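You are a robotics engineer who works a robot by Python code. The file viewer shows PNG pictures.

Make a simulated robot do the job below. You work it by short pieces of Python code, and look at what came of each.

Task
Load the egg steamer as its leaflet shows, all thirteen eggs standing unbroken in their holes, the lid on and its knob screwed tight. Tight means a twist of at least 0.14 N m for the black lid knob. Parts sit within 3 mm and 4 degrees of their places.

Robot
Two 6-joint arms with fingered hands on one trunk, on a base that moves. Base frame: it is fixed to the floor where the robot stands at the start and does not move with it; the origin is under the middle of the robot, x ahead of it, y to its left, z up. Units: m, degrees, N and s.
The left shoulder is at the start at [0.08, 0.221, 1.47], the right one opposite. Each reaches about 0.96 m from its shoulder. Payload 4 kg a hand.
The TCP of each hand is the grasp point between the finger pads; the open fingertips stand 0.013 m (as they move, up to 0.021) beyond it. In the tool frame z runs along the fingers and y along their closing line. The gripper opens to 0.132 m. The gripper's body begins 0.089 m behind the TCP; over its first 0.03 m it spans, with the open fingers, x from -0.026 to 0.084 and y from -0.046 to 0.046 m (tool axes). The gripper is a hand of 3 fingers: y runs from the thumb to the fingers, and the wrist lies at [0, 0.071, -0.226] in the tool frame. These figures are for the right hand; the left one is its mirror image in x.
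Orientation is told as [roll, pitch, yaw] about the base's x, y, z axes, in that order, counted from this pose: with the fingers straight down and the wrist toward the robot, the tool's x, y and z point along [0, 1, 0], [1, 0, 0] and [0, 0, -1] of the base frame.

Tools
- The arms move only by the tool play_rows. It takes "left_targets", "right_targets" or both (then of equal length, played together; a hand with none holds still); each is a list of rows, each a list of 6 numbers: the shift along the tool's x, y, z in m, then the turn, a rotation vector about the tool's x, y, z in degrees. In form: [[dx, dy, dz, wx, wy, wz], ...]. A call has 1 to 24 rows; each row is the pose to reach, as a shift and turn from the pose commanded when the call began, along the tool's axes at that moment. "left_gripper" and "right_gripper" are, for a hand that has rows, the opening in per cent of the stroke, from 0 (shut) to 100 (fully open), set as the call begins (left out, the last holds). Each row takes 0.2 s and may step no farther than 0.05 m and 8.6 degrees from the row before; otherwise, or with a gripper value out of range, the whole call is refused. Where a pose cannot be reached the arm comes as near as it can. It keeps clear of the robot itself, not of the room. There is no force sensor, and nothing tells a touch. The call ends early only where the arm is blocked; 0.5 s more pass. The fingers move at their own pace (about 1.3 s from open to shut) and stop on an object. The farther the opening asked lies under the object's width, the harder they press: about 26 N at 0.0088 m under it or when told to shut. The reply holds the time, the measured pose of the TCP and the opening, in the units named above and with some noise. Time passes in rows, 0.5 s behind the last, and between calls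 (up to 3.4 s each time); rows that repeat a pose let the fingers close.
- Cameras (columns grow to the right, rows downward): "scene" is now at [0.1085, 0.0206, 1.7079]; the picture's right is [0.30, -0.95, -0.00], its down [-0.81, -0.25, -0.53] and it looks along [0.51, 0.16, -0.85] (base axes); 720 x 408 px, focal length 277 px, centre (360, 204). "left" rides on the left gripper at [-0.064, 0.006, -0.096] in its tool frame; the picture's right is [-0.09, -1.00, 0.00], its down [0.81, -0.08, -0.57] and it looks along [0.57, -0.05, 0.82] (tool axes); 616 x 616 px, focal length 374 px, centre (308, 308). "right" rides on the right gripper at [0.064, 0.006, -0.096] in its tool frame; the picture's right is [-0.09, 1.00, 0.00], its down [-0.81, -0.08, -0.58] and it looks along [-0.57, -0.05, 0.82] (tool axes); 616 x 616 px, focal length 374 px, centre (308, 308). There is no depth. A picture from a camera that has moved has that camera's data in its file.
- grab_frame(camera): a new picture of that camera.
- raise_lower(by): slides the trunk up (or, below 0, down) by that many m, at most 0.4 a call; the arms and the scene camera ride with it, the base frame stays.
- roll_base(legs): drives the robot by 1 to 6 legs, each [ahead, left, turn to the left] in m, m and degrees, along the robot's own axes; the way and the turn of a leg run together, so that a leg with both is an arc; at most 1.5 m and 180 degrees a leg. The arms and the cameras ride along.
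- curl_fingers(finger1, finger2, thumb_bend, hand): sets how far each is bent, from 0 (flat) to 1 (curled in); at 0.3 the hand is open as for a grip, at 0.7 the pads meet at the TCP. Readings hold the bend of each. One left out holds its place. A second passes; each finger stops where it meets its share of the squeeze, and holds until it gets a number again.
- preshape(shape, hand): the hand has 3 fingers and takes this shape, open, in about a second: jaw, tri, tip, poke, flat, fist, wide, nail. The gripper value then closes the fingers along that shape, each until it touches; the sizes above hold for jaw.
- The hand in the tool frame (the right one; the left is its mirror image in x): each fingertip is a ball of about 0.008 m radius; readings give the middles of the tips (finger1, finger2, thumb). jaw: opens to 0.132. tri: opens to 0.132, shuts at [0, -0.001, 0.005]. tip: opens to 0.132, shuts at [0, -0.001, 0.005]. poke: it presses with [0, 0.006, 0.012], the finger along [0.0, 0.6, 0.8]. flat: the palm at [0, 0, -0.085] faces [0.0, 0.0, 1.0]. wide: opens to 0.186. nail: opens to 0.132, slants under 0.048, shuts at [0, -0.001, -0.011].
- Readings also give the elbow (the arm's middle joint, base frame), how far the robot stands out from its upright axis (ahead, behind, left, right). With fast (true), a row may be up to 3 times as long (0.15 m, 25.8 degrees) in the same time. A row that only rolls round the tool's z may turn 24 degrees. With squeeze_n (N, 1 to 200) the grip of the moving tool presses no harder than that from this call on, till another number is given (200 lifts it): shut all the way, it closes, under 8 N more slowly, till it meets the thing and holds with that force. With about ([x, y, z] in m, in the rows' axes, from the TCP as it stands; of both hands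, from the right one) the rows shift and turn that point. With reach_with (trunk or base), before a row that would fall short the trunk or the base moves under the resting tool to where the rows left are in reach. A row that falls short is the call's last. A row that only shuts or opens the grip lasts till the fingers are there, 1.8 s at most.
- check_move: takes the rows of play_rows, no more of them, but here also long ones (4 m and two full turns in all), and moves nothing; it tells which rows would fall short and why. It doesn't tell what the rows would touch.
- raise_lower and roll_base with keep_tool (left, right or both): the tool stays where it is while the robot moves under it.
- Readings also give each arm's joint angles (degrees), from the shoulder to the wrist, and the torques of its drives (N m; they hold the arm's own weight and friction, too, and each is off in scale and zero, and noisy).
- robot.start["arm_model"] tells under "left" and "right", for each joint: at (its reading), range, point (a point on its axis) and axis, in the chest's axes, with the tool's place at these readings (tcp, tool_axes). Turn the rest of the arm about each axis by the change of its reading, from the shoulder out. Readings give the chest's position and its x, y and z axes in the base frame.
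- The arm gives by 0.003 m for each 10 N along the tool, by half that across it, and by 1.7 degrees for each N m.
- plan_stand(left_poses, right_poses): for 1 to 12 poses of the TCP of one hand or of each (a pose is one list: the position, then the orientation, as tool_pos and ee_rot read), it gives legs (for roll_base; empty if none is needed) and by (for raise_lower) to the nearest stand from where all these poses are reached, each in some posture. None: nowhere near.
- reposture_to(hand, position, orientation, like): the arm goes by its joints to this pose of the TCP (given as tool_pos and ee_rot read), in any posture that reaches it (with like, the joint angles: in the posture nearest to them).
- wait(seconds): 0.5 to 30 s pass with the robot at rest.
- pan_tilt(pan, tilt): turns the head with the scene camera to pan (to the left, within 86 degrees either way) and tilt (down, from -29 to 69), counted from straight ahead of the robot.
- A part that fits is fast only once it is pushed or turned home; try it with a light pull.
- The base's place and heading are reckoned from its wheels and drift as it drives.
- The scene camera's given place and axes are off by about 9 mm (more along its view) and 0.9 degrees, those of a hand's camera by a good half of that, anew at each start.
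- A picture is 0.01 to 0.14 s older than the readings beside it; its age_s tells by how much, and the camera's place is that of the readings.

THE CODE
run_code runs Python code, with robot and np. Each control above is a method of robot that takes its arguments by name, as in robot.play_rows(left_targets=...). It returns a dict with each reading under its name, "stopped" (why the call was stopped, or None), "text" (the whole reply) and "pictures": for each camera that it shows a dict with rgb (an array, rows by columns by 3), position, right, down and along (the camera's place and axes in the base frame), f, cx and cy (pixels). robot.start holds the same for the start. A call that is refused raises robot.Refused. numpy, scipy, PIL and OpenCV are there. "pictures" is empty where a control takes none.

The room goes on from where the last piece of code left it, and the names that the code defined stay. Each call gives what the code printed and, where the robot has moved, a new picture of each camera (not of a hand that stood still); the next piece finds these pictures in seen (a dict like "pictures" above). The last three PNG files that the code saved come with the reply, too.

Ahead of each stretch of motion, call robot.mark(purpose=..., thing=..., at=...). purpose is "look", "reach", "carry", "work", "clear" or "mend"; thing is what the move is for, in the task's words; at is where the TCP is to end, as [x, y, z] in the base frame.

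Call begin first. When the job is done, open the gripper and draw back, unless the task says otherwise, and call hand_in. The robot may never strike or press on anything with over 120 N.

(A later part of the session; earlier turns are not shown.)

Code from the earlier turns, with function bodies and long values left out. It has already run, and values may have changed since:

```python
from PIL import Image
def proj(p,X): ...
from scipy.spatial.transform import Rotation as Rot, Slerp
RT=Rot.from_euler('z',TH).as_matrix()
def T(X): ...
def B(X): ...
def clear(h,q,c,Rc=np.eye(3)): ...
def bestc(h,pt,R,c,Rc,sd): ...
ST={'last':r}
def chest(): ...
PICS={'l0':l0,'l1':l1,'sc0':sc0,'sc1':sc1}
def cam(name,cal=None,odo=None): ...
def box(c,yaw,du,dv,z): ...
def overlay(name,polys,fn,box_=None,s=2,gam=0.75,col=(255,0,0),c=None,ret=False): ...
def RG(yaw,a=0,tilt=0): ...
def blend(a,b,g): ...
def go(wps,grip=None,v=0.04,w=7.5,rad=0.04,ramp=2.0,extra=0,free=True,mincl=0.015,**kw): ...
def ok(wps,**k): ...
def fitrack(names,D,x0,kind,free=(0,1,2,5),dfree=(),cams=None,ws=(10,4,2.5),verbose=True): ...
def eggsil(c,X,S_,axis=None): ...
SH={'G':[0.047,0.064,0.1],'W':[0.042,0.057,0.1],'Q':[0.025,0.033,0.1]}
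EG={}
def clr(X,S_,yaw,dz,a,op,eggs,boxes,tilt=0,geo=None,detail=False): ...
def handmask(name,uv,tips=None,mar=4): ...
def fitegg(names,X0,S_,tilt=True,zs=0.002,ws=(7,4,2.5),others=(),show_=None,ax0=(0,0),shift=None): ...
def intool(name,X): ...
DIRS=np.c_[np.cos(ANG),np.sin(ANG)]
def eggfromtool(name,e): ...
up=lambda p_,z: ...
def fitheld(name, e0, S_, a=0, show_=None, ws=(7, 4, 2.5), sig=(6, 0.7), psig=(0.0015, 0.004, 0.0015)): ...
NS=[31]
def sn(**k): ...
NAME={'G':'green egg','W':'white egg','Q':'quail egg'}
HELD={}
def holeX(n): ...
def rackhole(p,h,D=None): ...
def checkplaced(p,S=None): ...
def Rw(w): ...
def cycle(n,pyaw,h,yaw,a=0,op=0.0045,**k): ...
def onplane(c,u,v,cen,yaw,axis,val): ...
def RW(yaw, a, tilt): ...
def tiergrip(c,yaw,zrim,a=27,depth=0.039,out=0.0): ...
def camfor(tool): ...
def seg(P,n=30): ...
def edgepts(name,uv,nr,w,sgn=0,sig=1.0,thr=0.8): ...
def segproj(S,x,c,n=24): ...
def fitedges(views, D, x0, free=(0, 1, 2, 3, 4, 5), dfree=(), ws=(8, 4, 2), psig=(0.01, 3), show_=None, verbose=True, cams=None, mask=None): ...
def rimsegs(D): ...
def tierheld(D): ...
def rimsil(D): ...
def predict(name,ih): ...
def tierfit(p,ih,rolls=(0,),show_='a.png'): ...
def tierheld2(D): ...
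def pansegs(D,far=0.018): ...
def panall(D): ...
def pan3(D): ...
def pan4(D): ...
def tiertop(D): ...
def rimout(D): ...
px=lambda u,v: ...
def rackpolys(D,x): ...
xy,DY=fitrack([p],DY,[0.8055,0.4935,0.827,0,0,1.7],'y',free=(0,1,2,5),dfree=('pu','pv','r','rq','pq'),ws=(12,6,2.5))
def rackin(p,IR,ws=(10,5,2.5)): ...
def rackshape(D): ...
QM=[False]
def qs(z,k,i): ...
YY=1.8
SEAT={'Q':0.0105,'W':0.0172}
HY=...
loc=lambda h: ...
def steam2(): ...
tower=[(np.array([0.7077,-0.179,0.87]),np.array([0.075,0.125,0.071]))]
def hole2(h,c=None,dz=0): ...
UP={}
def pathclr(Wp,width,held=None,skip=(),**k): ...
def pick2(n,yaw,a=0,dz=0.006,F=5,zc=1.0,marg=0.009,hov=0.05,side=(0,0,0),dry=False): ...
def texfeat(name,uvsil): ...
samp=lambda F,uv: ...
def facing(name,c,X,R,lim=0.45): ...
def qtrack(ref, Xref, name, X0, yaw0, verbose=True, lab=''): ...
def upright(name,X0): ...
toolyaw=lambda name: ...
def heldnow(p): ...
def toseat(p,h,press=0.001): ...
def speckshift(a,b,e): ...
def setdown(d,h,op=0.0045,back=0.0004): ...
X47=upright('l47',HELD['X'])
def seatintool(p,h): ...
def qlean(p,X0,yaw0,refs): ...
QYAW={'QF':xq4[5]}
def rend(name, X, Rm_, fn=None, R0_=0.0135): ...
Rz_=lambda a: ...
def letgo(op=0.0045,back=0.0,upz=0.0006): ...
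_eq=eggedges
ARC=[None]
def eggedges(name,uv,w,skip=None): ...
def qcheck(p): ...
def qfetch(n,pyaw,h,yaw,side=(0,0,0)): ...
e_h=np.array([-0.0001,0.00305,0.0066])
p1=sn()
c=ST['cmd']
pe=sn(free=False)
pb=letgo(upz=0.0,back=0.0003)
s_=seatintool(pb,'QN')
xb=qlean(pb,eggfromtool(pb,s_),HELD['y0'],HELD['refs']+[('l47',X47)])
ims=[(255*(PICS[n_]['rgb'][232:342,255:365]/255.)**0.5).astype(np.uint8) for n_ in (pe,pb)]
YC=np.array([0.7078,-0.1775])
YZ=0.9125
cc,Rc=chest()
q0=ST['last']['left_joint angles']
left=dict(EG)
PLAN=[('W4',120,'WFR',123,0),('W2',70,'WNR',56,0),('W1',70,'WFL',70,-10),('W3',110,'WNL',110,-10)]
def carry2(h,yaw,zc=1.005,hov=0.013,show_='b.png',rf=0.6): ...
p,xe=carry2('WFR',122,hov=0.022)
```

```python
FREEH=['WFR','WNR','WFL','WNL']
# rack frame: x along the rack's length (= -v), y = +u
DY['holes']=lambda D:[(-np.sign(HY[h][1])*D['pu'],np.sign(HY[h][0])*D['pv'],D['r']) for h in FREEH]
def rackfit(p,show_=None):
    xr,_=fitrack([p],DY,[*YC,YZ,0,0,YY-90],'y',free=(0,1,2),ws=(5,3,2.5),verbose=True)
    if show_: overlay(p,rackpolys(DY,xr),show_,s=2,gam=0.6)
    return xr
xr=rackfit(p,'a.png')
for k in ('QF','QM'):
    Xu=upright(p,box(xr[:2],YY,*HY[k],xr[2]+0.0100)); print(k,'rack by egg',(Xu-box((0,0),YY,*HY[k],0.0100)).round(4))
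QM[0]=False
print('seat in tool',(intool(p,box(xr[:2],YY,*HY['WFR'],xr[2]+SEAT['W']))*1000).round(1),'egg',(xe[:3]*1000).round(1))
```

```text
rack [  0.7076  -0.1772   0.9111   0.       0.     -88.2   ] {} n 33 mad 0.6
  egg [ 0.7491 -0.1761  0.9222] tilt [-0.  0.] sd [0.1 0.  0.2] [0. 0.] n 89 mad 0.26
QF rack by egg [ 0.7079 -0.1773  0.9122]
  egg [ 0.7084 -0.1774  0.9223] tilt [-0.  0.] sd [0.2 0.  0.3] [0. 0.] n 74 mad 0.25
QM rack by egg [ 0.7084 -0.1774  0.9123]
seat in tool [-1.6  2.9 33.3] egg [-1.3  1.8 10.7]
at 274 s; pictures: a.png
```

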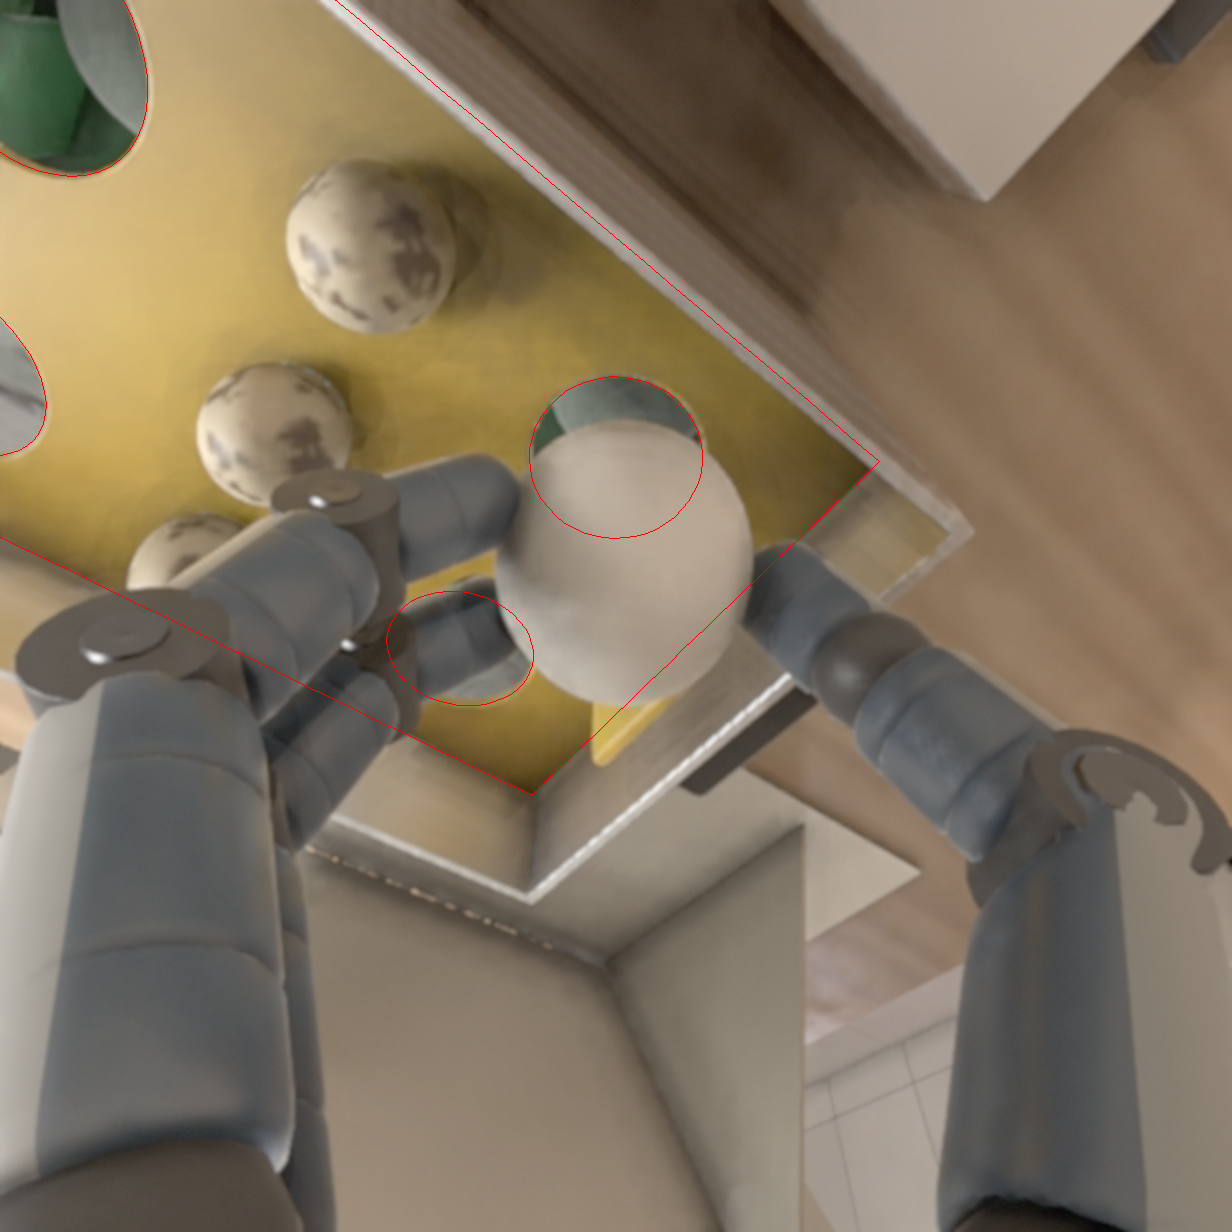

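```python
def seat2(p,h):
    est=[]; QM[0]=False; xr,_=fitrack([p],DY,[*YC,YZ,0,0,YY-90],'y',free=(0,1,2),ws=(5,3,2.5),verbose=False)
    if np.linalg.norm(xr[:2]-YC)<0.003 and abs(xr[2]-YZ)<0.0025: est.append(xr[:3])
    x0=est[0] if est else np.r_[YC,YZ]
    for k in ('QF','QM','QN'):
        Xh=box(x0[:2],YY,*HY[k],x0[2]+0.01); uv=proj(cam(p),Xh)
        if min(uv)<42 or max(uv)>574 or handmask(p,uv[None],mar=30)[0]: continue
        if ((uv@DIRS.T)<eggsil(cam(p),eggfromtool(p,HELD['e']),SH['W'])[1]+30).all(): continue
        Xu=upright(p,Xh)-box((0,0),YY,*HY[k],0.0100)
        if np.linalg.norm(Xu-x0)<0.0025: est.append(Xu)
    QM[0]=False; m=np.mean(est,0); s=intool(p,box(m[:2],YY,*HY[h],m[2]+SEAT['W'])); print('  rack',np.round(est,4).tolist(),'seat in tool',(s*1000).round(1)); return s
def wseat(p,h,fixt=0.0,press=0.0014):
    e=(HELD['xe'][:3]+HELD['e'])/2; e[1]=HELD['xe'][1]; s_=seat2(p,h); c=ST['cmd']; dt=c[1]@(s_-e); assert np.hypot(*dt[:2])<0.004
    R=c[1]@Rot.from_euler('x',-fixt,degrees=True).as_matrix(); p0=c[0]+(c[1]-R)@e
    r=go([(p0+dt*[0.85,0.85,0.3],R),(p0+dt*[0.85,0.85,1]+[0,0,0.0035],R)],v=0.008,rad=0.003,free=False,mincl=0.012)
    p1=sn(); s_=seat2(p1,h); c=ST['cmd']; dt=c[1]@(s_-e); print('  egg',(e*1000).round(1),'left to go',(T(dt)*1000).round(1)); assert np.hypot(*dt[:2])<0.002 and -0.007<dt[2]<-0.001
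    r=go([(c[0]+dt*[0.9,0.9,0.3],c[1]),(c[0]+dt*[0.9,0.9,1]-[0,0,press],c[1])],v=0.003,rad=0.0005,free=False,ramp=1.2,mincl=0.012)
    pa=sn(free=False); pb=letgo(op=0.0045,upz=0.0); s_=seat2(pb,h); x2=fitheld(pb,s_,SH['W'],HELD['a']); print('  lean about tool x',round(x2[3]-fixt,1),'tips',PICS[pb]['tips'])
    ims=[(255*(PICS[n_]['rgb'][195:375,222:402]/255.)**0.6).astype(np.uint8) for n_ in (p1,pa,pb)]; Image.fromarray(np.hstack(ims)).resize((1620,540),Image.BICUBIC).save('a.png')
    UP[h]=eggfromtool(pb,x2[:3]); FREEH.remove(h); HELD['out']=x2; return pb
pb=wseat(p,'WFR')
```

```text
egg [ 0.7491 -0.1761  0.9222] tilt [-0.  0.] sd [0.1 0.  0.2] [0. 0.] n 89 mad 0.26
  egg [ 0.7084 -0.1774  0.9223] tilt [-0.  0.] sd [0.2 0.  0.3] [0. 0.] n 74 mad 0.25
  rack [[0.7076, -0.1772, 0.9111], [0.7079, -0.1773, 0.9122], [0.7084, -0.1774, 0.9123]] seat in tool [-1.8  2.6 32.5]
rows 5 err 0.0 leaflet clear 0.036 jump 1 qend [-14.  33.   0.  76.  14. -71. 160.] min [-14.  33.   0.  76.  13. -74. 160.] max [-14.  34.   0.  78.  14. -71. 161.]
t 275.2 TCP(table) [ 0.7423 -0.2377  0.943 ] rpy(table) [  0.1   0.1 123.8] w 0.0353 q [-14.0, 32.0, 0.0, 77.1, 13.8, -71.0, 159.6] chest z 1.3921
  meas-cmd mm [ 0.5 -1.4 -0.2] deg [-0.1   0.02 -0.  ] tips [[-0.0117, 0.026, 0.005], [0.0117, 0.0235, 0.0049], [-0.001, -0.0259, 0.0038]] tq [-0.15, 18.25, -0.34, 6.53, 0.31, 0.56, -0.07]
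  egg [ 0.7485 -0.176   0.9228] tilt [-0. -0.] sd [0.1 0.  0.1] [0. 0.] n 89 mad 0.26
  rack [[0.7092, -0.1762, 0.9149]] seat in tool [-2.4  2.1 11.9]
  egg [-1.2  1.8 10.5] left to go [ 0.8  0.9 -1.4]
rows 3 err 0.0 leaflet clear 0.035 jump 1 qend [-14.  33.   0.  76.  14. -71. 160.] min [-14.  33.   0.  76.  14. -71. 160.] max [-14.  33.   0.  76.  14. -71. 160.]
t 275.9 TCP(table) [ 0.7427 -0.2357  0.9424] rpy(table) [  0.1   0.1 123.8] w 0.0353 q [-13.9, 31.9, 0.0, 76.8, 13.9, -70.8, 159.5] chest z 1.3921
  meas-cmd mm [ 0.2 -0.2  2. ] deg [-0.1   0.02 -0.  ] tips [[-0.0117, 0.026, 0.005], [0.0117, 0.0235, 0.0049], [-0.001, -0.0259, 0.0038]] tq [-0.47, 17.85, -0.38, 6.48, 0.09, 0.59, -0.14]
rows 2 err 0.0 leaflet clear 0.035 jump 1 qend [-14.  33.   0.  76.  14. -71. 160.] min [-14.  33.   0.  76.  14. -71. 160.] max [-14.  33.   0.  76.  14. -71. 160.]
t 277.2 TCP(table) [ 0.7431 -0.235   0.9414] rpy(table) [  0.    0.1 123.8] w 0.0437 q [-13.9, 31.9, 0.0, 76.7, 13.9, -70.6, 159.5] chest z 1.3921
  meas-cmd mm [0.6 0.5 1. ] deg [-0.05 -0.06  0.  ] tips [[-0.0115, 0.0294, 0.0053], [0.0126, 0.0302, 0.0049], [-0.0003, -0.0298, 0.0036]] tq [-0.45, 18.37, -0.52, 6.79, 0.26, 0.44, -0.03]
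  egg [ 0.7486 -0.1753  0.9232] tilt [-0. -0.] sd [0.1 0.  0.1] [0. 0.] n 92 mad 0.24
  rack [[0.7075, -0.1766, 0.9132]] seat in tool [-0.5  1.9 10.6]
  egg in tool mm [-0.1  1.7 12. ] tilt [-3.  -5.1] n 73 mad 0.09
  lean about tool x -3.0 tips [[-0.0115, 0.0294, 0.0053], [0.0126, 0.0302, 0.0049], [-0.0003, -0.0298, 0.0036]]
at 277 s; pictures: scene, left, a.png
```

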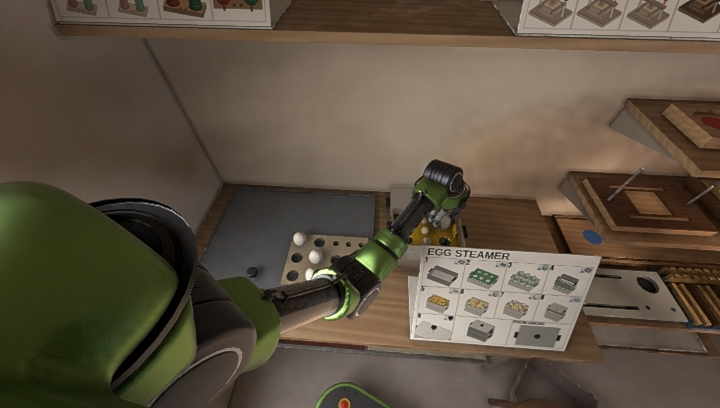

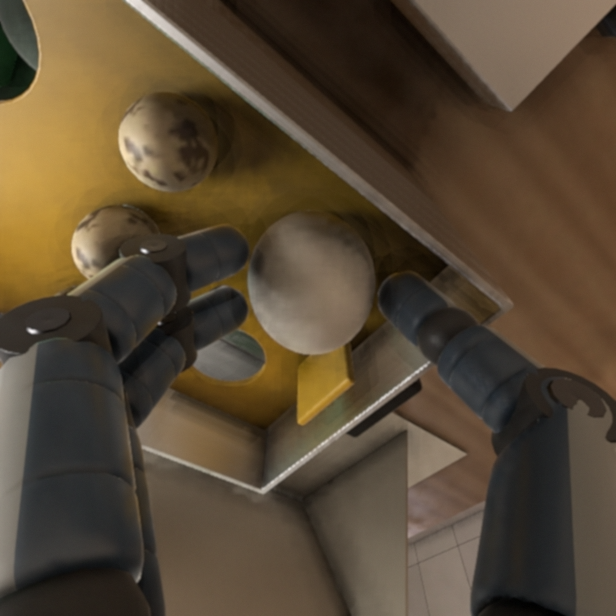

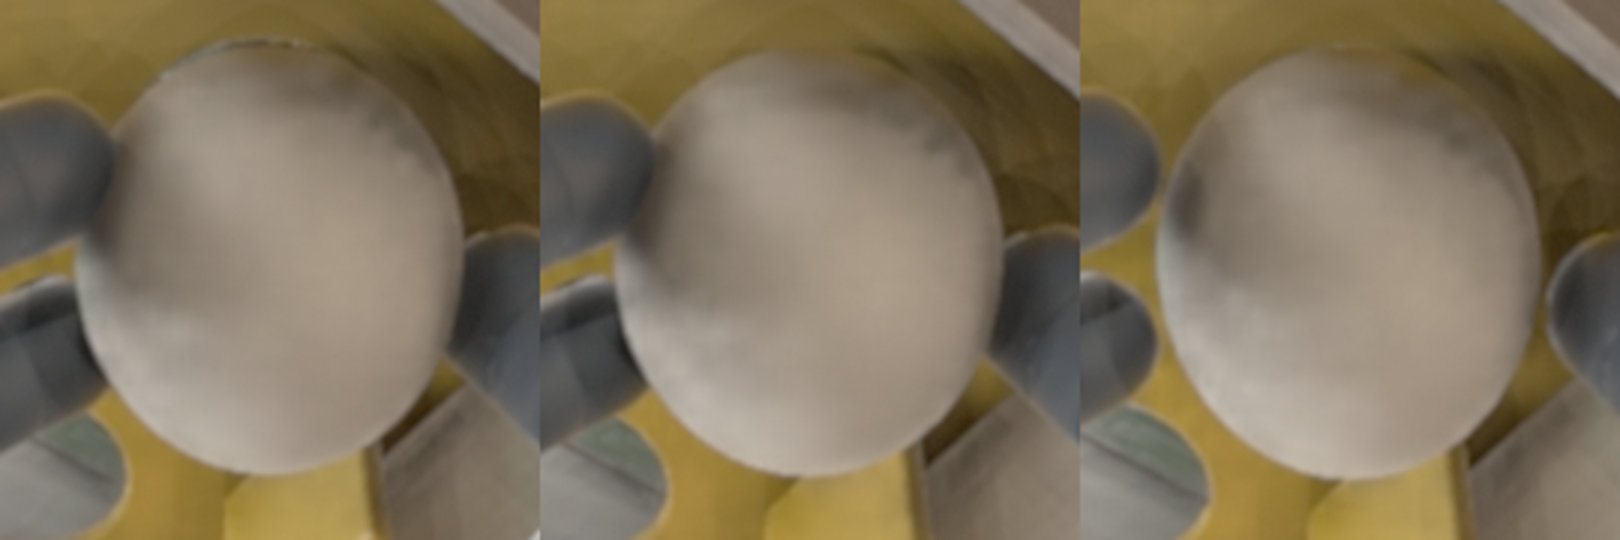

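```python
QM[0]=False; k=NS[0]
for n_ in (HELD['p0'],HELD['p1'],HELD['p'],'l%d'%(k-2),'l%d'%(k-1),pb):
    print(n_,end=' '); xx=fitheld(n_,np.array([-0.0008,0.002,0.011]),SH['W'],0,sig=(8,8),psig=(0.003,0.004,0.003),ws=(7,4,2.5,2),show_='a.png')
```

```text
l112   egg in tool mm [-0.5  3.3 11.9] tilt [ 0.3 -2.3] n 86 mad 0.15
l113   egg in tool mm [-1.   1.8 10.4] tilt [-0.4 -0.5] n 64 mad 0.09
l114   egg in tool mm [-1.   1.7 11.2] tilt [-0.6 -2.9] n 62 mad 0.09
l115   egg in tool mm [-1.1  1.7 11.2] tilt [-0.8 -3.3] n 63 mad 0.14
l116   egg in tool mm [-1.1  1.7 10.8] tilt [-0.2 -1.8] n 57 mad 0.08
l117   egg in tool mm [-0.   1.7 12. ] tilt [-3.  -5.3] n 73 mad 0.09
at 277 s; pictures: a.png
```

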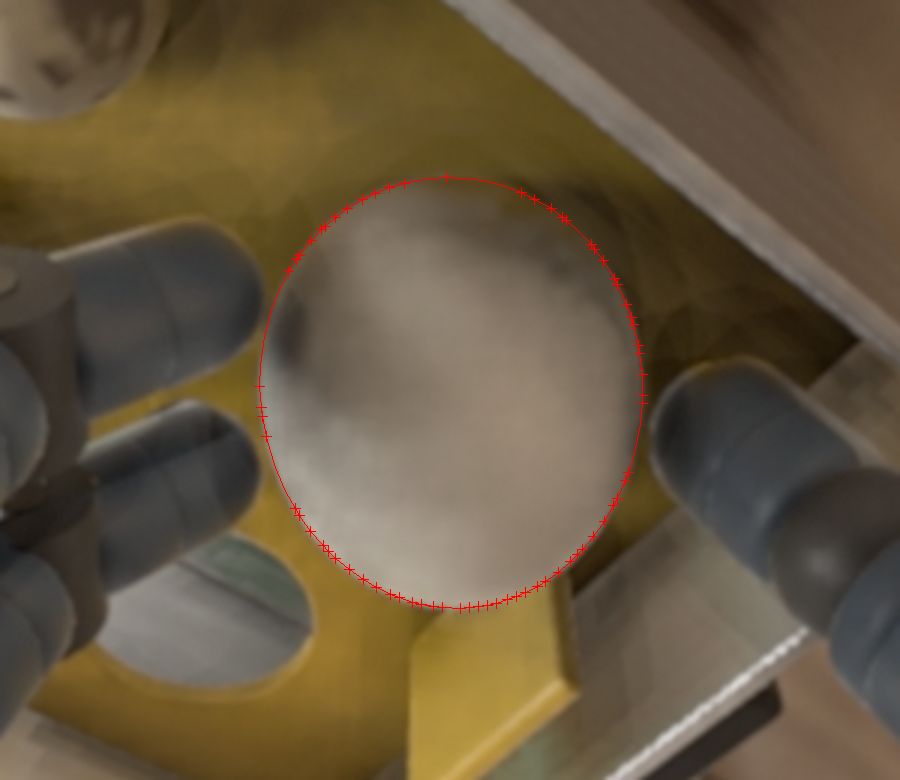

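```python
def eggedges(name,uv,w,skip=None):
    h,g=_eq(name,uv,w)
    if ARC[0]==name: g=g&(DIRS[:,1]>ARC[1])
    return h,g
ARC=[None,-0.62]
for lim in (-0.85,-0.7):
  for n_ in ('l112','l114','l115','l116','l117'):
    ARC[:]=[n_,lim]; print(lim,n_,end=' '); xx=fitheld(n_,np.array([-0.0008,0.002,0.011]),SH['W'],0,sig=(8,8),psig=(0.003,0.004,0.003),ws=(5,2.5,2))
ARC[:]=[None,-0.62]
ims=[np.clip(255*((PICS[n_]['f32'][200:270,250:380]-20)/110).clip(0,1)**0.7,0,255).astype(np.uint8) for n_ in ('l115','l116','l117')]
Image.fromarray(np.vstack(ims)).resize((780,1260),Image.BICUBIC).save('a.png')
```

```text
-0.85 l112   egg in tool mm [-0.7  3.3 11.6] tilt [-0.1 -1.5] n 68 mad 0.1
-0.85 l114   egg in tool mm [-1.1  1.7 11. ] tilt [-0.5 -2. ] n 46 mad 0.09
-0.85 l115   egg in tool mm [-1.2  1.8 10.8] tilt [-0.4 -1.3] n 47 mad 0.06
-0.85 l116   egg in tool mm [-1.1  1.7 10.7] tilt [-0.2 -1.7] n 47 mad 0.09
-0.85 l117   egg in tool mm [-0.   1.7 12. ] tilt [-3.  -5.3] n 64 mad 0.09
-0.7 l112   egg in tool mm [-0.3  3.2 11.8] tilt [1.2 0.1] n 63 mad 0.1
-0.7 l114   egg in tool mm [-1.6  1.9 10.5] tilt [-1.8 -2. ] n 38 mad 0.09
-0.7 l115   egg in tool mm [-1.5  1.9 10.5] tilt [-1.1 -0.9] n 39 mad 0.06
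-0.7 l116   egg in tool mm [-1.5  1.9 10.2] tilt [-1.4 -1.4] n 39 mad 0.05
-0.7 l117   egg in tool mm [-0.   1.7 12. ] tilt [-3.  -5.3] n 57 mad 0.09
at 277 s; pictures: a.png
```

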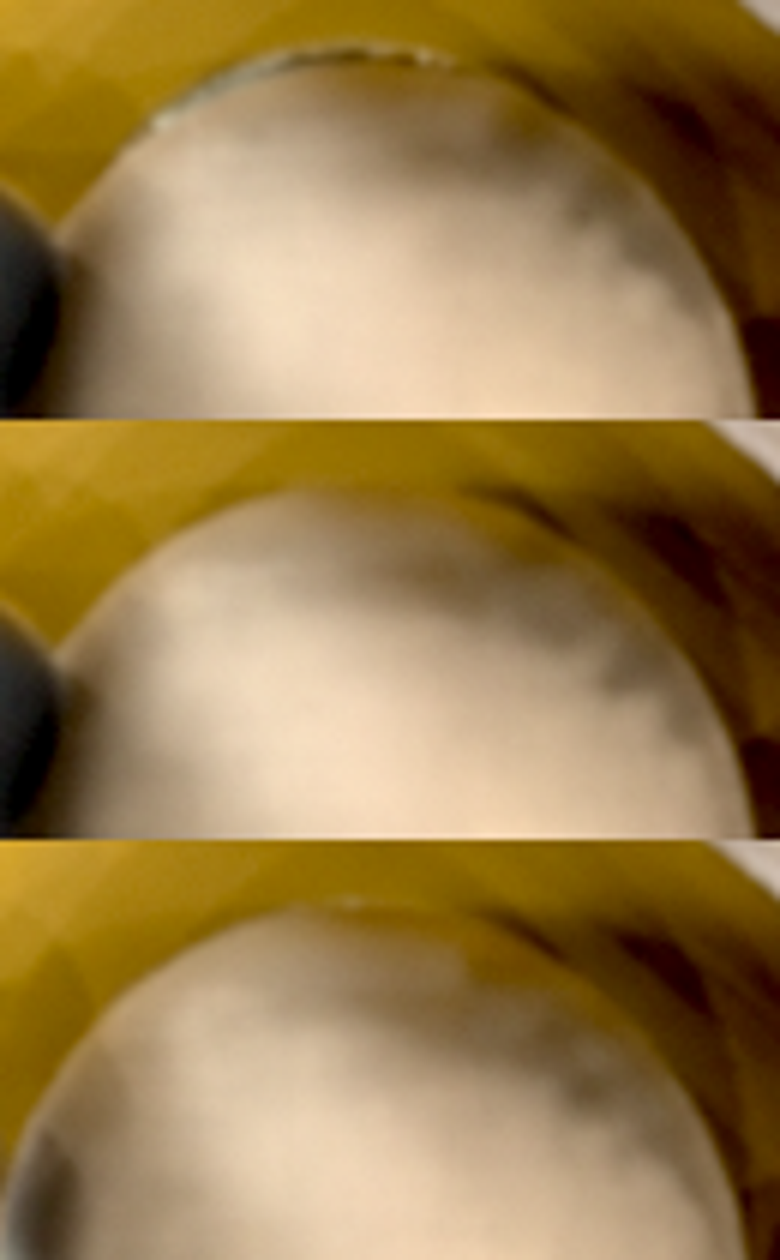

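```python
def wfree(n_,e0):
    QM[0]=False; ARC[:]=[n_,-0.9]; xx=fitheld(n_,np.array(e0[:3]),SH['W'],HELD['a'],sig=(8,8),psig=(0.003,0.004,0.003),ws=(5,2.5,2)); ARC[:]=[None,-0.62]; return xx
def relq(n_,e,k='QF'):
    Xq=upright(n_,hole2(k)); QM[0]=False; return eggfromtool(n_,e[:3])-Xq
x117=wfree('l117',[0,0.0017,0.012]); rel0=relq('l117',x117); print('centred: egg - QF',(rel0*1000).round(1),'model',((hole2('WFR')-hole2('QF'))*1000).round(1))
robot.mark(purpose='mend',thing='white egg',at=list(map(float,ST['cmd'][0])))
c=ST['cmd']; r=go([(c[0]+c[1]@[0,0,0.0],c[1])],grip=0,extra=2,free=False,squeeze_n=5,ramp=1,mincl=0.012)
pc=sn(free=False); xc_=wfree(pc,x117); print((relq(pc,xc_)*1000).round(1))
w_=-(xc_[3:]*0.5+x117[3:]*0.5-[-0.2,-1.3]); print('turn',w_)
c=ST['cmd']; piv=c[0]+c[1]@(xc_[:3]+[0,0,0.005]); R=c[1]@Rot.from_rotvec(np.radians([*w_,0])).as_matrix(); dR=R@c[1].T
r=go([(piv+dR@(c[0]-piv),R)],w=1.3,free=False,ramp=1,mincl=0.012)
pd=sn(free=False); xd_=wfree(pd,xc_); print((relq(pd,xd_)*1000).round(1),'egg axis in table frame',(RT.T@PICS[pd]['tool'][1]@Rot.from_rotvec(np.radians([xd_[3]+0.2,xd_[4]+1.3,0])).as_matrix()@[0,0,-1]*57.3).round(1))
```

```text
egg in tool mm [-0.   1.7 12.1] tilt [-3.  -5.3] n 68 mad 0.09
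  egg [ 0.7486 -0.1753  0.9231] tilt [-0. -0.] sd [0.1 0.  0.1] [0. 0.] n 91 mad 0.23
centred: egg - QF [ -7.4 -59.1   5.9] model [ -7.2 -58.6   6.7]
rows 4 err 0.0 leaflet clear 0.035 jump 1 qend [-14.  33.   0.  76.  14. -71. 160.] min [-14.  33.   0.  76.  14. -71. 160.] max [-14.  33.   0.  76.  14. -71. 160.]
t 279.1 TCP(table) [ 0.7435 -0.2352  0.9411] rpy(table) [  0.1   0.1 123.8] w 0.0347 q [-13.8, 31.9, 0.0, 76.7, 14.0, -70.6, 159.4] chest z 1.3921
  meas-cmd mm [1.  0.3 0.7] deg [-0.1   0.02 -0.  ] tips [[-0.0118, 0.0248, 0.0053], [0.012, 0.0251, 0.0047], [-0.0004, -0.0259, 0.004]] tq [-0.22, 18.5, -0.31, 6.71, 0.04, 0.41, -0.11]
  egg in tool mm [-0.   1.4 11.9] tilt [-2.9 -4. ] n 49 mad 0.05
  egg [ 0.7491 -0.1752  0.9223] tilt [-0. -0.] sd [0.1 0.  0.1] [0. 0.] n 91 mad 0.23
[ -7.2 -58.9   6.2]
turn [2.7847 3.3553]
rows 5 err 0.0 leaflet clear 0.036 jump 1 qend [-12.  32.   0.  77.  18. -70. 159.] min [-14.  32.   0.  76.  14. -71. 159.] max [-12.  33.   0.  77.  18. -70. 160.]
t 280.5 TCP(table) [ 0.7426 -0.2339  0.9417] rpy(table) [  3.4   3.  123.9] w 0.0329 q [-12.2, 30.7, 0.0, 78.0, 18.5, -69.5, 158.8] chest z 1.3921
  meas-cmd mm [-0.3  0.3  1.3] deg [-0.17 -0.09  0.02] tips [[-0.0118, 0.0248, 0.0053], [0.0123, 0.0236, 0.0061], [-0.0004, -0.0259, 0.004]] tq [-0.4, 17.44, -0.55, 7.07, 0.38, 0.44, -0.05]
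  egg in tool mm [-0.2  1.4 12.4] tilt [-2.6 -4.9] n 48 mad 0.09
  egg [ 0.749  -0.1754  0.9224] tilt [-0. -0.] sd [0.1 0.  0.1] [0. 0.] n 89 mad 0.25
[ -7.6 -58.5   6.2] egg axis in table frame [-0.4  0.4 57.3]
at 281 s; pictures: scene, left
```

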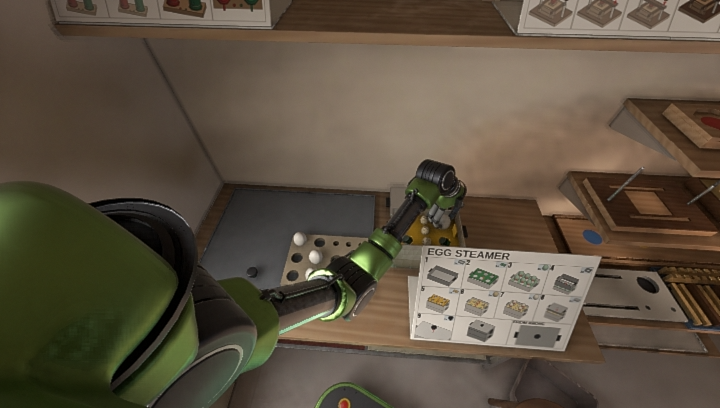

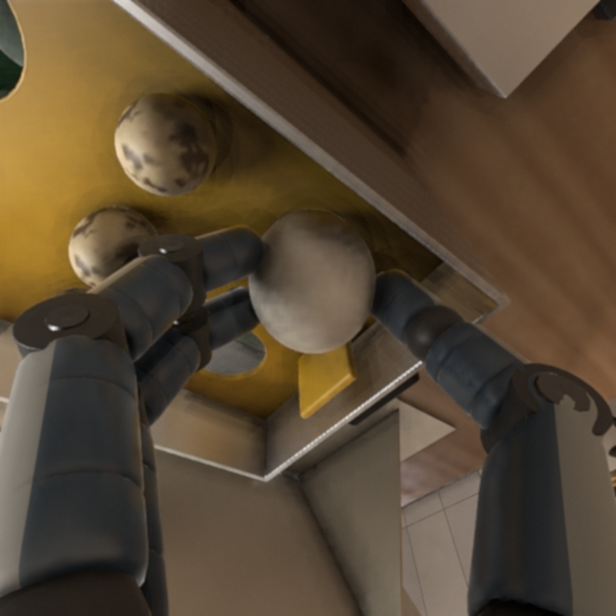

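```python
def waxis(n_,x): return (RT.T@PICS[n_]['tool'][1]@Rot.from_rotvec(np.radians([x[3]+0.2,x[4]+1.3,0])).as_matrix()@Rot.from_euler('x',-HELD['a'],degrees=True).as_matrix()@[0,0,-1]*57.3).round(1)[:2]
pb=letgo(op=0.0045,upz=0.0); xx=wfree(pb,xd_); print((relq(pb,xx)*1000).round(1),'lean toward u,v',waxis(pb,xx),PICS[pb]['tips'])
```

```text
rows 2 err 0.0 leaflet clear 0.043 jump 1 qend [-12.  32.   0.  77.  18. -70. 159.] min [-12.  32.   0.  77.  18. -70. 159.] max [-12.  32.   0.  77.  18. -70. 159.]
t 281.7 TCP(table) [ 0.7423 -0.2339  0.9416] rpy(table) [  3.4   3.  123.9] w 0.0428 q [-12.2, 30.7, 0.0, 78.0, 18.6, -69.5, 158.8] chest z 1.3921
  meas-cmd mm [-0.6  0.3  1.2] deg [-0.17 -0.09  0.02] tips [[-0.0123, 0.0305, 0.0046], [0.012, 0.0298, 0.0056], [0.0003, -0.0311, 0.0039]] tq [-0.67, 18.28, -0.56, 6.84, 0.28, 0.44, 0.0]
  egg in tool mm [-0.4  1.  12.8] tilt [-3.3 -4.8] n 72 mad 0.1
  egg [ 0.7493 -0.1753  0.9222] tilt [-0. -0.] sd [0.1 0.  0.1] [0. 0.] n 84 mad 0.21
[ -7.5 -58.8   5.7] lean toward u,v [ 0.  -0.2] [[-0.0123, 0.0305, 0.0046], [0.012, 0.0298, 0.0056], [0.0003, -0.0311, 0.0039]]
at 282 s; pictures: scene, left
```

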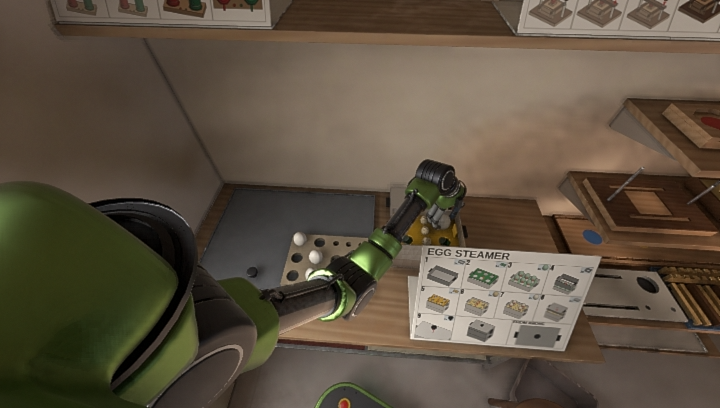

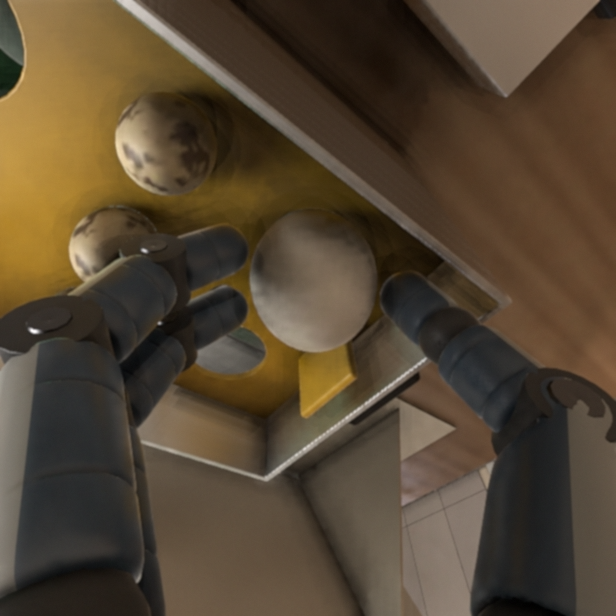

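```python
UP['WFR']=hole2('WFR')-[0,0,0.001]; HELD['h']='WFR'; SEAT['W']=0.0164
def refs(p,verbose=True):
    # rack centre (u,v) and the quail eggs' height, from the eggs that already stand
    c=cam(p); est=[]; wt=[]; held=eggsil(c,eggfromtool(p,HELD['e']),SH['W'])[1]
    for k in UP:
        if k==HELD.get('h'): continue
        S_=SH[k[0]]; Xh=hole2(k); dd=(Xh-c['position'])@c['along']
        if dd<0.06: continue
        uv=proj(c,Xh); rr=374*S_[0]/2/dd
        if min(uv)<rr*0.6 or max(uv)>616-rr*0.6 or handmask(p,uv[None],mar=rr*0.5)[0] or ((uv@DIRS.T)<held+rr*0.5).all(): continue
        QM[0]=k[0]=='Q'
        with contextlib.redirect_stdout(io.StringIO()) as o: x=fitegg([p],Xh,S_,tilt=False,zs=0.003,ws=(8,4,2.5,2),others=[(eggfromtool(p,HELD['e']),SH['W'])]+[(hole2(j),SH[j[0]]) for j in UP if j!=k])
        n=int(o.getvalue().split(' n ')[1].split()[0]); e=x[:3]-box((0,0),YY,*HY[k],0)-(0 if k[0]=='Q' else np.array([-0.0003,-0.0002,0.0059]))
        if n>55 and np.linalg.norm(e-[*YC,0.9225])<0.004: est.append(e); wt.append((n/90)**4/(np.linalg.norm(Xh-c['position'])/0.13)**2*(1 if k[0]=='Q' else 0.6))
        if verbose: print('    ',k,e.round(4),n)
    QM[0]=False; return np.average(est,0,wt)
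import io,contextlib
def seat3(p,h,verbose=True):
    m=refs(p,verbose); s=intool(p,box(m[:2],YY,*HY[h],m[2]+0.0059)+[-0.0002,-0.0001,0]); print('  seat in tool',(s*1000).round(1)); return s
x1=pick2('W2',95,a=0,dz=0.006,F=5,hov=0.055)
p,xe=carry2('WNR',56,hov=0.02,rf=0.4); xf=wfree(p,xe); print('lean',waxis(p,xf)); s_=seat3(p,'WNR'); xr=rackfit(p,'a.png')
```

```text
path clear mm {'steamer': 9.4, 'QF': 11.1, 'QM': 15.0}
rows 14 err 0.0 leaflet clear 0.046 jump 7 qend [  33.    4.    0.  113.   44. -114.  103.] min [ -12.    4.    0.   78.   18. -115.  103.] max [ 33.  33.   0. 116.  45. -71. 161.]
t 285.1 TCP(table) [0.623  0.1666 0.9081] rpy(table) [ 0.2  0.1 95.1] w 0.0432 q [34.1, 3.0, 0.0, 112.3, 44.4, -113.6, 102.1] chest z 1.3938
  meas-cmd mm [-0.7  1.1  1. ] deg [-0.12  0.19  0.1 ] tips [[-0.0123, 0.0305, 0.0046], [0.012, 0.0298, 0.0056], [0.0003, -0.0311, 0.0039]] tq [-0.51, 8.54, -0.49, 5.73, 0.43, 0.14, -0.08]
  egg [0.6248 0.1678 0.8401] tilt [-0. -0.] sd [0.1 0.  0.2] [0. 0.] n 92 mad 0.12
rows 6 err 0.0 leaflet clear 0.266 jump 2 qend [  33.    2.    0.  105.   42. -107.   96.] min [  33.    2.    0.  105.   42. -113.   96.] max [  33.    3.    0.  112.   44. -107.  102.]
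t 286.7 TCP(table) [0.6248 0.1649 0.8523] rpy(table) [ 0.2  0.1 95.1] w 0.0469 q [33.9, 1.2, 0.0, 105.0, 42.0, -106.7, 95.7] chest z 1.3938
  meas-cmd mm [-0.2 -0.3  0.2] deg [-0.12  0.19  0.1 ] tips [[-0.0119, 0.0318, 0.0047], [0.0114, 0.0321, 0.006], [0.0001, -0.0324, 0.0046]] tq [-0.59, 8.33, -0.3, 6.17, 0.49, 0.09, -0.08]
  egg in tool mm [ 0.2  1.9 11.8] tilt [-0.5 -1.9] n 95 mad 0.09
rows 4 err 0.0 leaflet clear 0.273 jump 1 qend [  33.    1.    0.  105.   42. -107.   96.] min [  33.    1.    0.  105.   42. -107.   96.] max [  33.    2.    0.  105.   42. -107.   96.]
t 288.1 TCP(table) [0.6248 0.165  0.8523] rpy(table) [ 0.1  0.1 95.1] w 0.0349 q [33.9, 1.2, 0.0, 105.0, 42.0, -106.7, 95.6] chest z 1.3938
  meas-cmd mm [ 0.5 -0.3  0.2] deg [-0.08  0.04  0.07] tips [[-0.0118, 0.0259, 0.0049], [0.0116, 0.0247, 0.0057], [-0.0002, -0.0257, 0.0042]] tq [-0.85, 8.87, -0.42, 6.2, 0.65, 0.01, -0.02]
  egg in tool mm [-0.1  1.8 11.2] tilt [-0.2 -0.3] n 64 mad 0.09
  width 0.0349 expected 0.0359
  path clear mm {'steamer': 13.7, 'W3': 21.4, 'QN': 24.2, 'WFR': 19.9}
rows 17 err 1.2 leaflet clear 0.047 jump 8 qend [ -14.   35.    0.   74.   41. -103.  105.] min [ -14.    2.    0.   74.   41. -115.   97.] max [  33.   36.    0.  119.   45. -103.  124.]
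Traceback (most recent call last):
  File "code139", line 21, in <module>
    p,xe=carry2('WNR',56,hov=0.02,rf=0.4); xf=wfree(p,xe); print('lean',waxis(p,xf)); s_=seat3(p,'WNR'); xr=rackfit(p,'a.png')
         ~~~~~~^^^^^^^^^^^^^^^^^^^^^^^^^^
  File "code132", line 7, in carry2
    r=go(Wp,v=0.04,rad=0.025,ramp=3); assert not r.get('stopped')
  File "code28", line 9, in go
    assert e<1.0 and cl>mincl, 'path not accepted'
           ^^^^^^^^^^^^^^^^^^
AssertionError: path not accepted
at 288 s; pictures: scene, left, a.png, b.png
```

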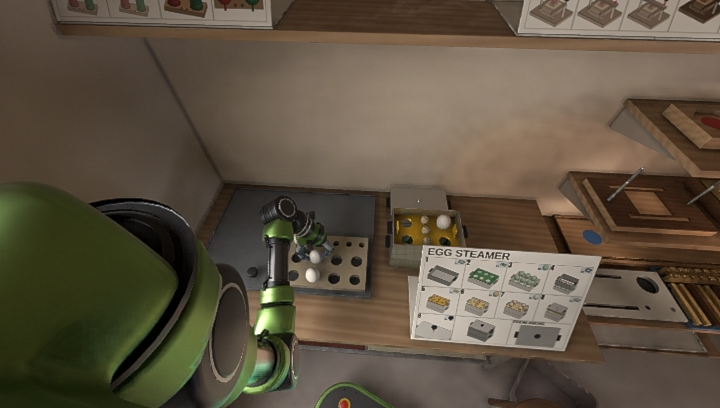

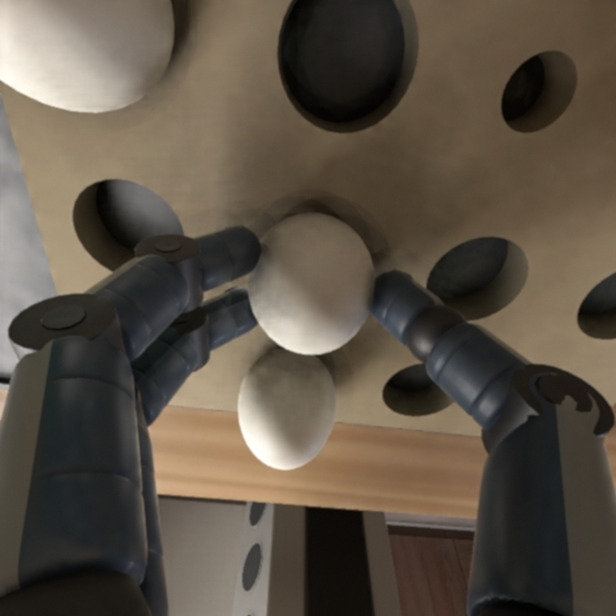

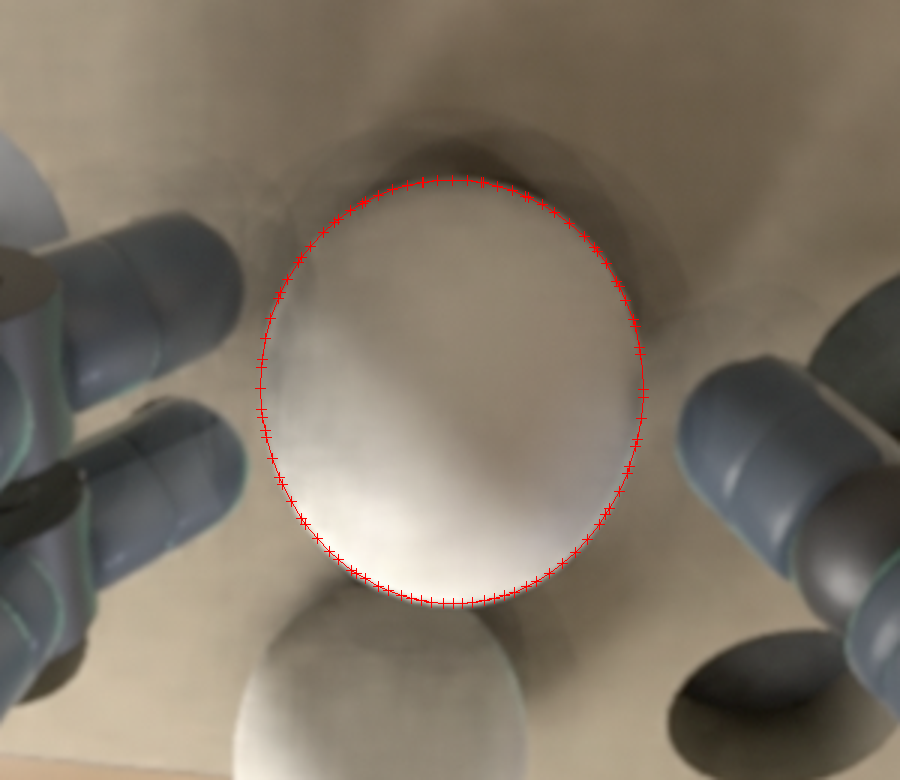

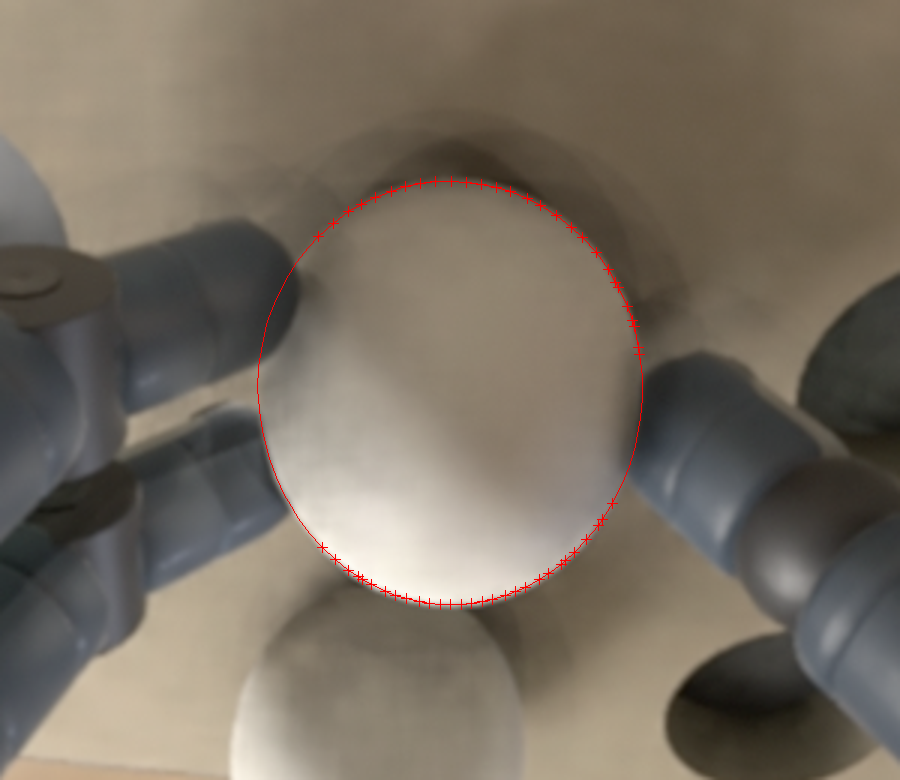

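```python
def carry2(h,yaw,zc=1.005,hov=0.013,show_='b.png',rf=0.6,z1=0.905):
    Xs=hole2(h); R=RG(yaw+YY,HELD['a']); tp=B(Xs)-R@HELD['e']; c=ST['cmd']; c_=T(c[0]); t_=T(tp)
    f=max(0,(c_[1]-0.02)/(c_[1]-t_[1])); mid=blend(c,(tp,R),f); Rm=Rot.from_rotvec(Rot.from_matrix(R@c[1].T).as_rotvec()*f*rf).as_matrix()@c[1]
    Wp=[(up(c[0],z1),c[1]),(up(mid[0],zc),Rm),(up(tp,zc),R),(tp+[0,0,hov],R)]
    cl=pathclr(Wp,ST['last']['left_width']+0.003,(HELD['e'],HELD['S']),rad=0.025); assert ok(Wp,v=0.04,rad=0.025) and cl>0.0025
    robot.mark(purpose='carry',thing=NAME[HELD['n'][0]],at=list(map(float,tp)))
    r=go(Wp,v=0.04,rad=0.025,ramp=3); assert not r.get('stopped')
    p=sn(); xe=fitheld(p,HELD['e'],HELD['S'],HELD['a'],show_=show_); print('  tilt since pick',(xe[3:]-HELD['ref']).round(1),'width',r['left_width'])
    HELD.update(p=p,xe=xe,h=h); return p,xe
p,xe=carry2('WNR',56,hov=0.02,rf=0.0); xf=wfree(p,xe); print('lean',waxis(p,xf)); s_=seat3(p,'WNR'); xr=rackfit(p,'a.png')
```

```text
path clear mm {'steamer': 13.7, 'W3': 21.4, 'QN': 24.2, 'WFR': 19.9}
rows 17 err 0.0 leaflet clear 0.047 jump 8 qend [ -14.   35.    0.   74.   41. -103.  105.] min [ -14.    2.    0.   74.   41. -113.   97.] max [  33.   36.    0.  118.   44. -103.  128.]
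t 292.1 TCP(table) [ 0.676  -0.2392  0.9608] rpy(table) [ 0.3 -0.3 57.9] w 0.0349 q [-13.6, 34.4, 0.0, 75.9, 41.1, -103.4, 105.9] chest z 1.3943
  meas-cmd mm [-0.5 -0.8  0.7] deg [0.41 0.09 0.1 ] tips [[-0.0113, 0.025, 0.0048], [0.0116, 0.0247, 0.0057], [-0.0002, -0.0257, 0.0042]] tq [-0.78, 18.41, -0.36, 6.69, 0.57, 0.2, -0.08]
  egg in tool mm [ 0.1  1.4 12.1] tilt [-3.8 -5.7] n 62 mad 0.2
  tilt since pick [-3.3 -3.9] width 0.0349
  egg in tool mm [ 0.1  1.4 12. ] tilt [-3.8 -5.2] n 48 mad 0.22
lean [-5.1 -1.2]
     QF [ 0.7095 -0.1768  0.9217] 88
     WFR [ 0.7103 -0.1761  0.9224] 72
  seat in tool [-1.4  3.5 32.5]
rack [  0.7097  -0.1768   0.9112   0.       0.     -88.2   ] {} n 26 mad 0.44
at 292 s; pictures: scene, left, b.png, a.png
```

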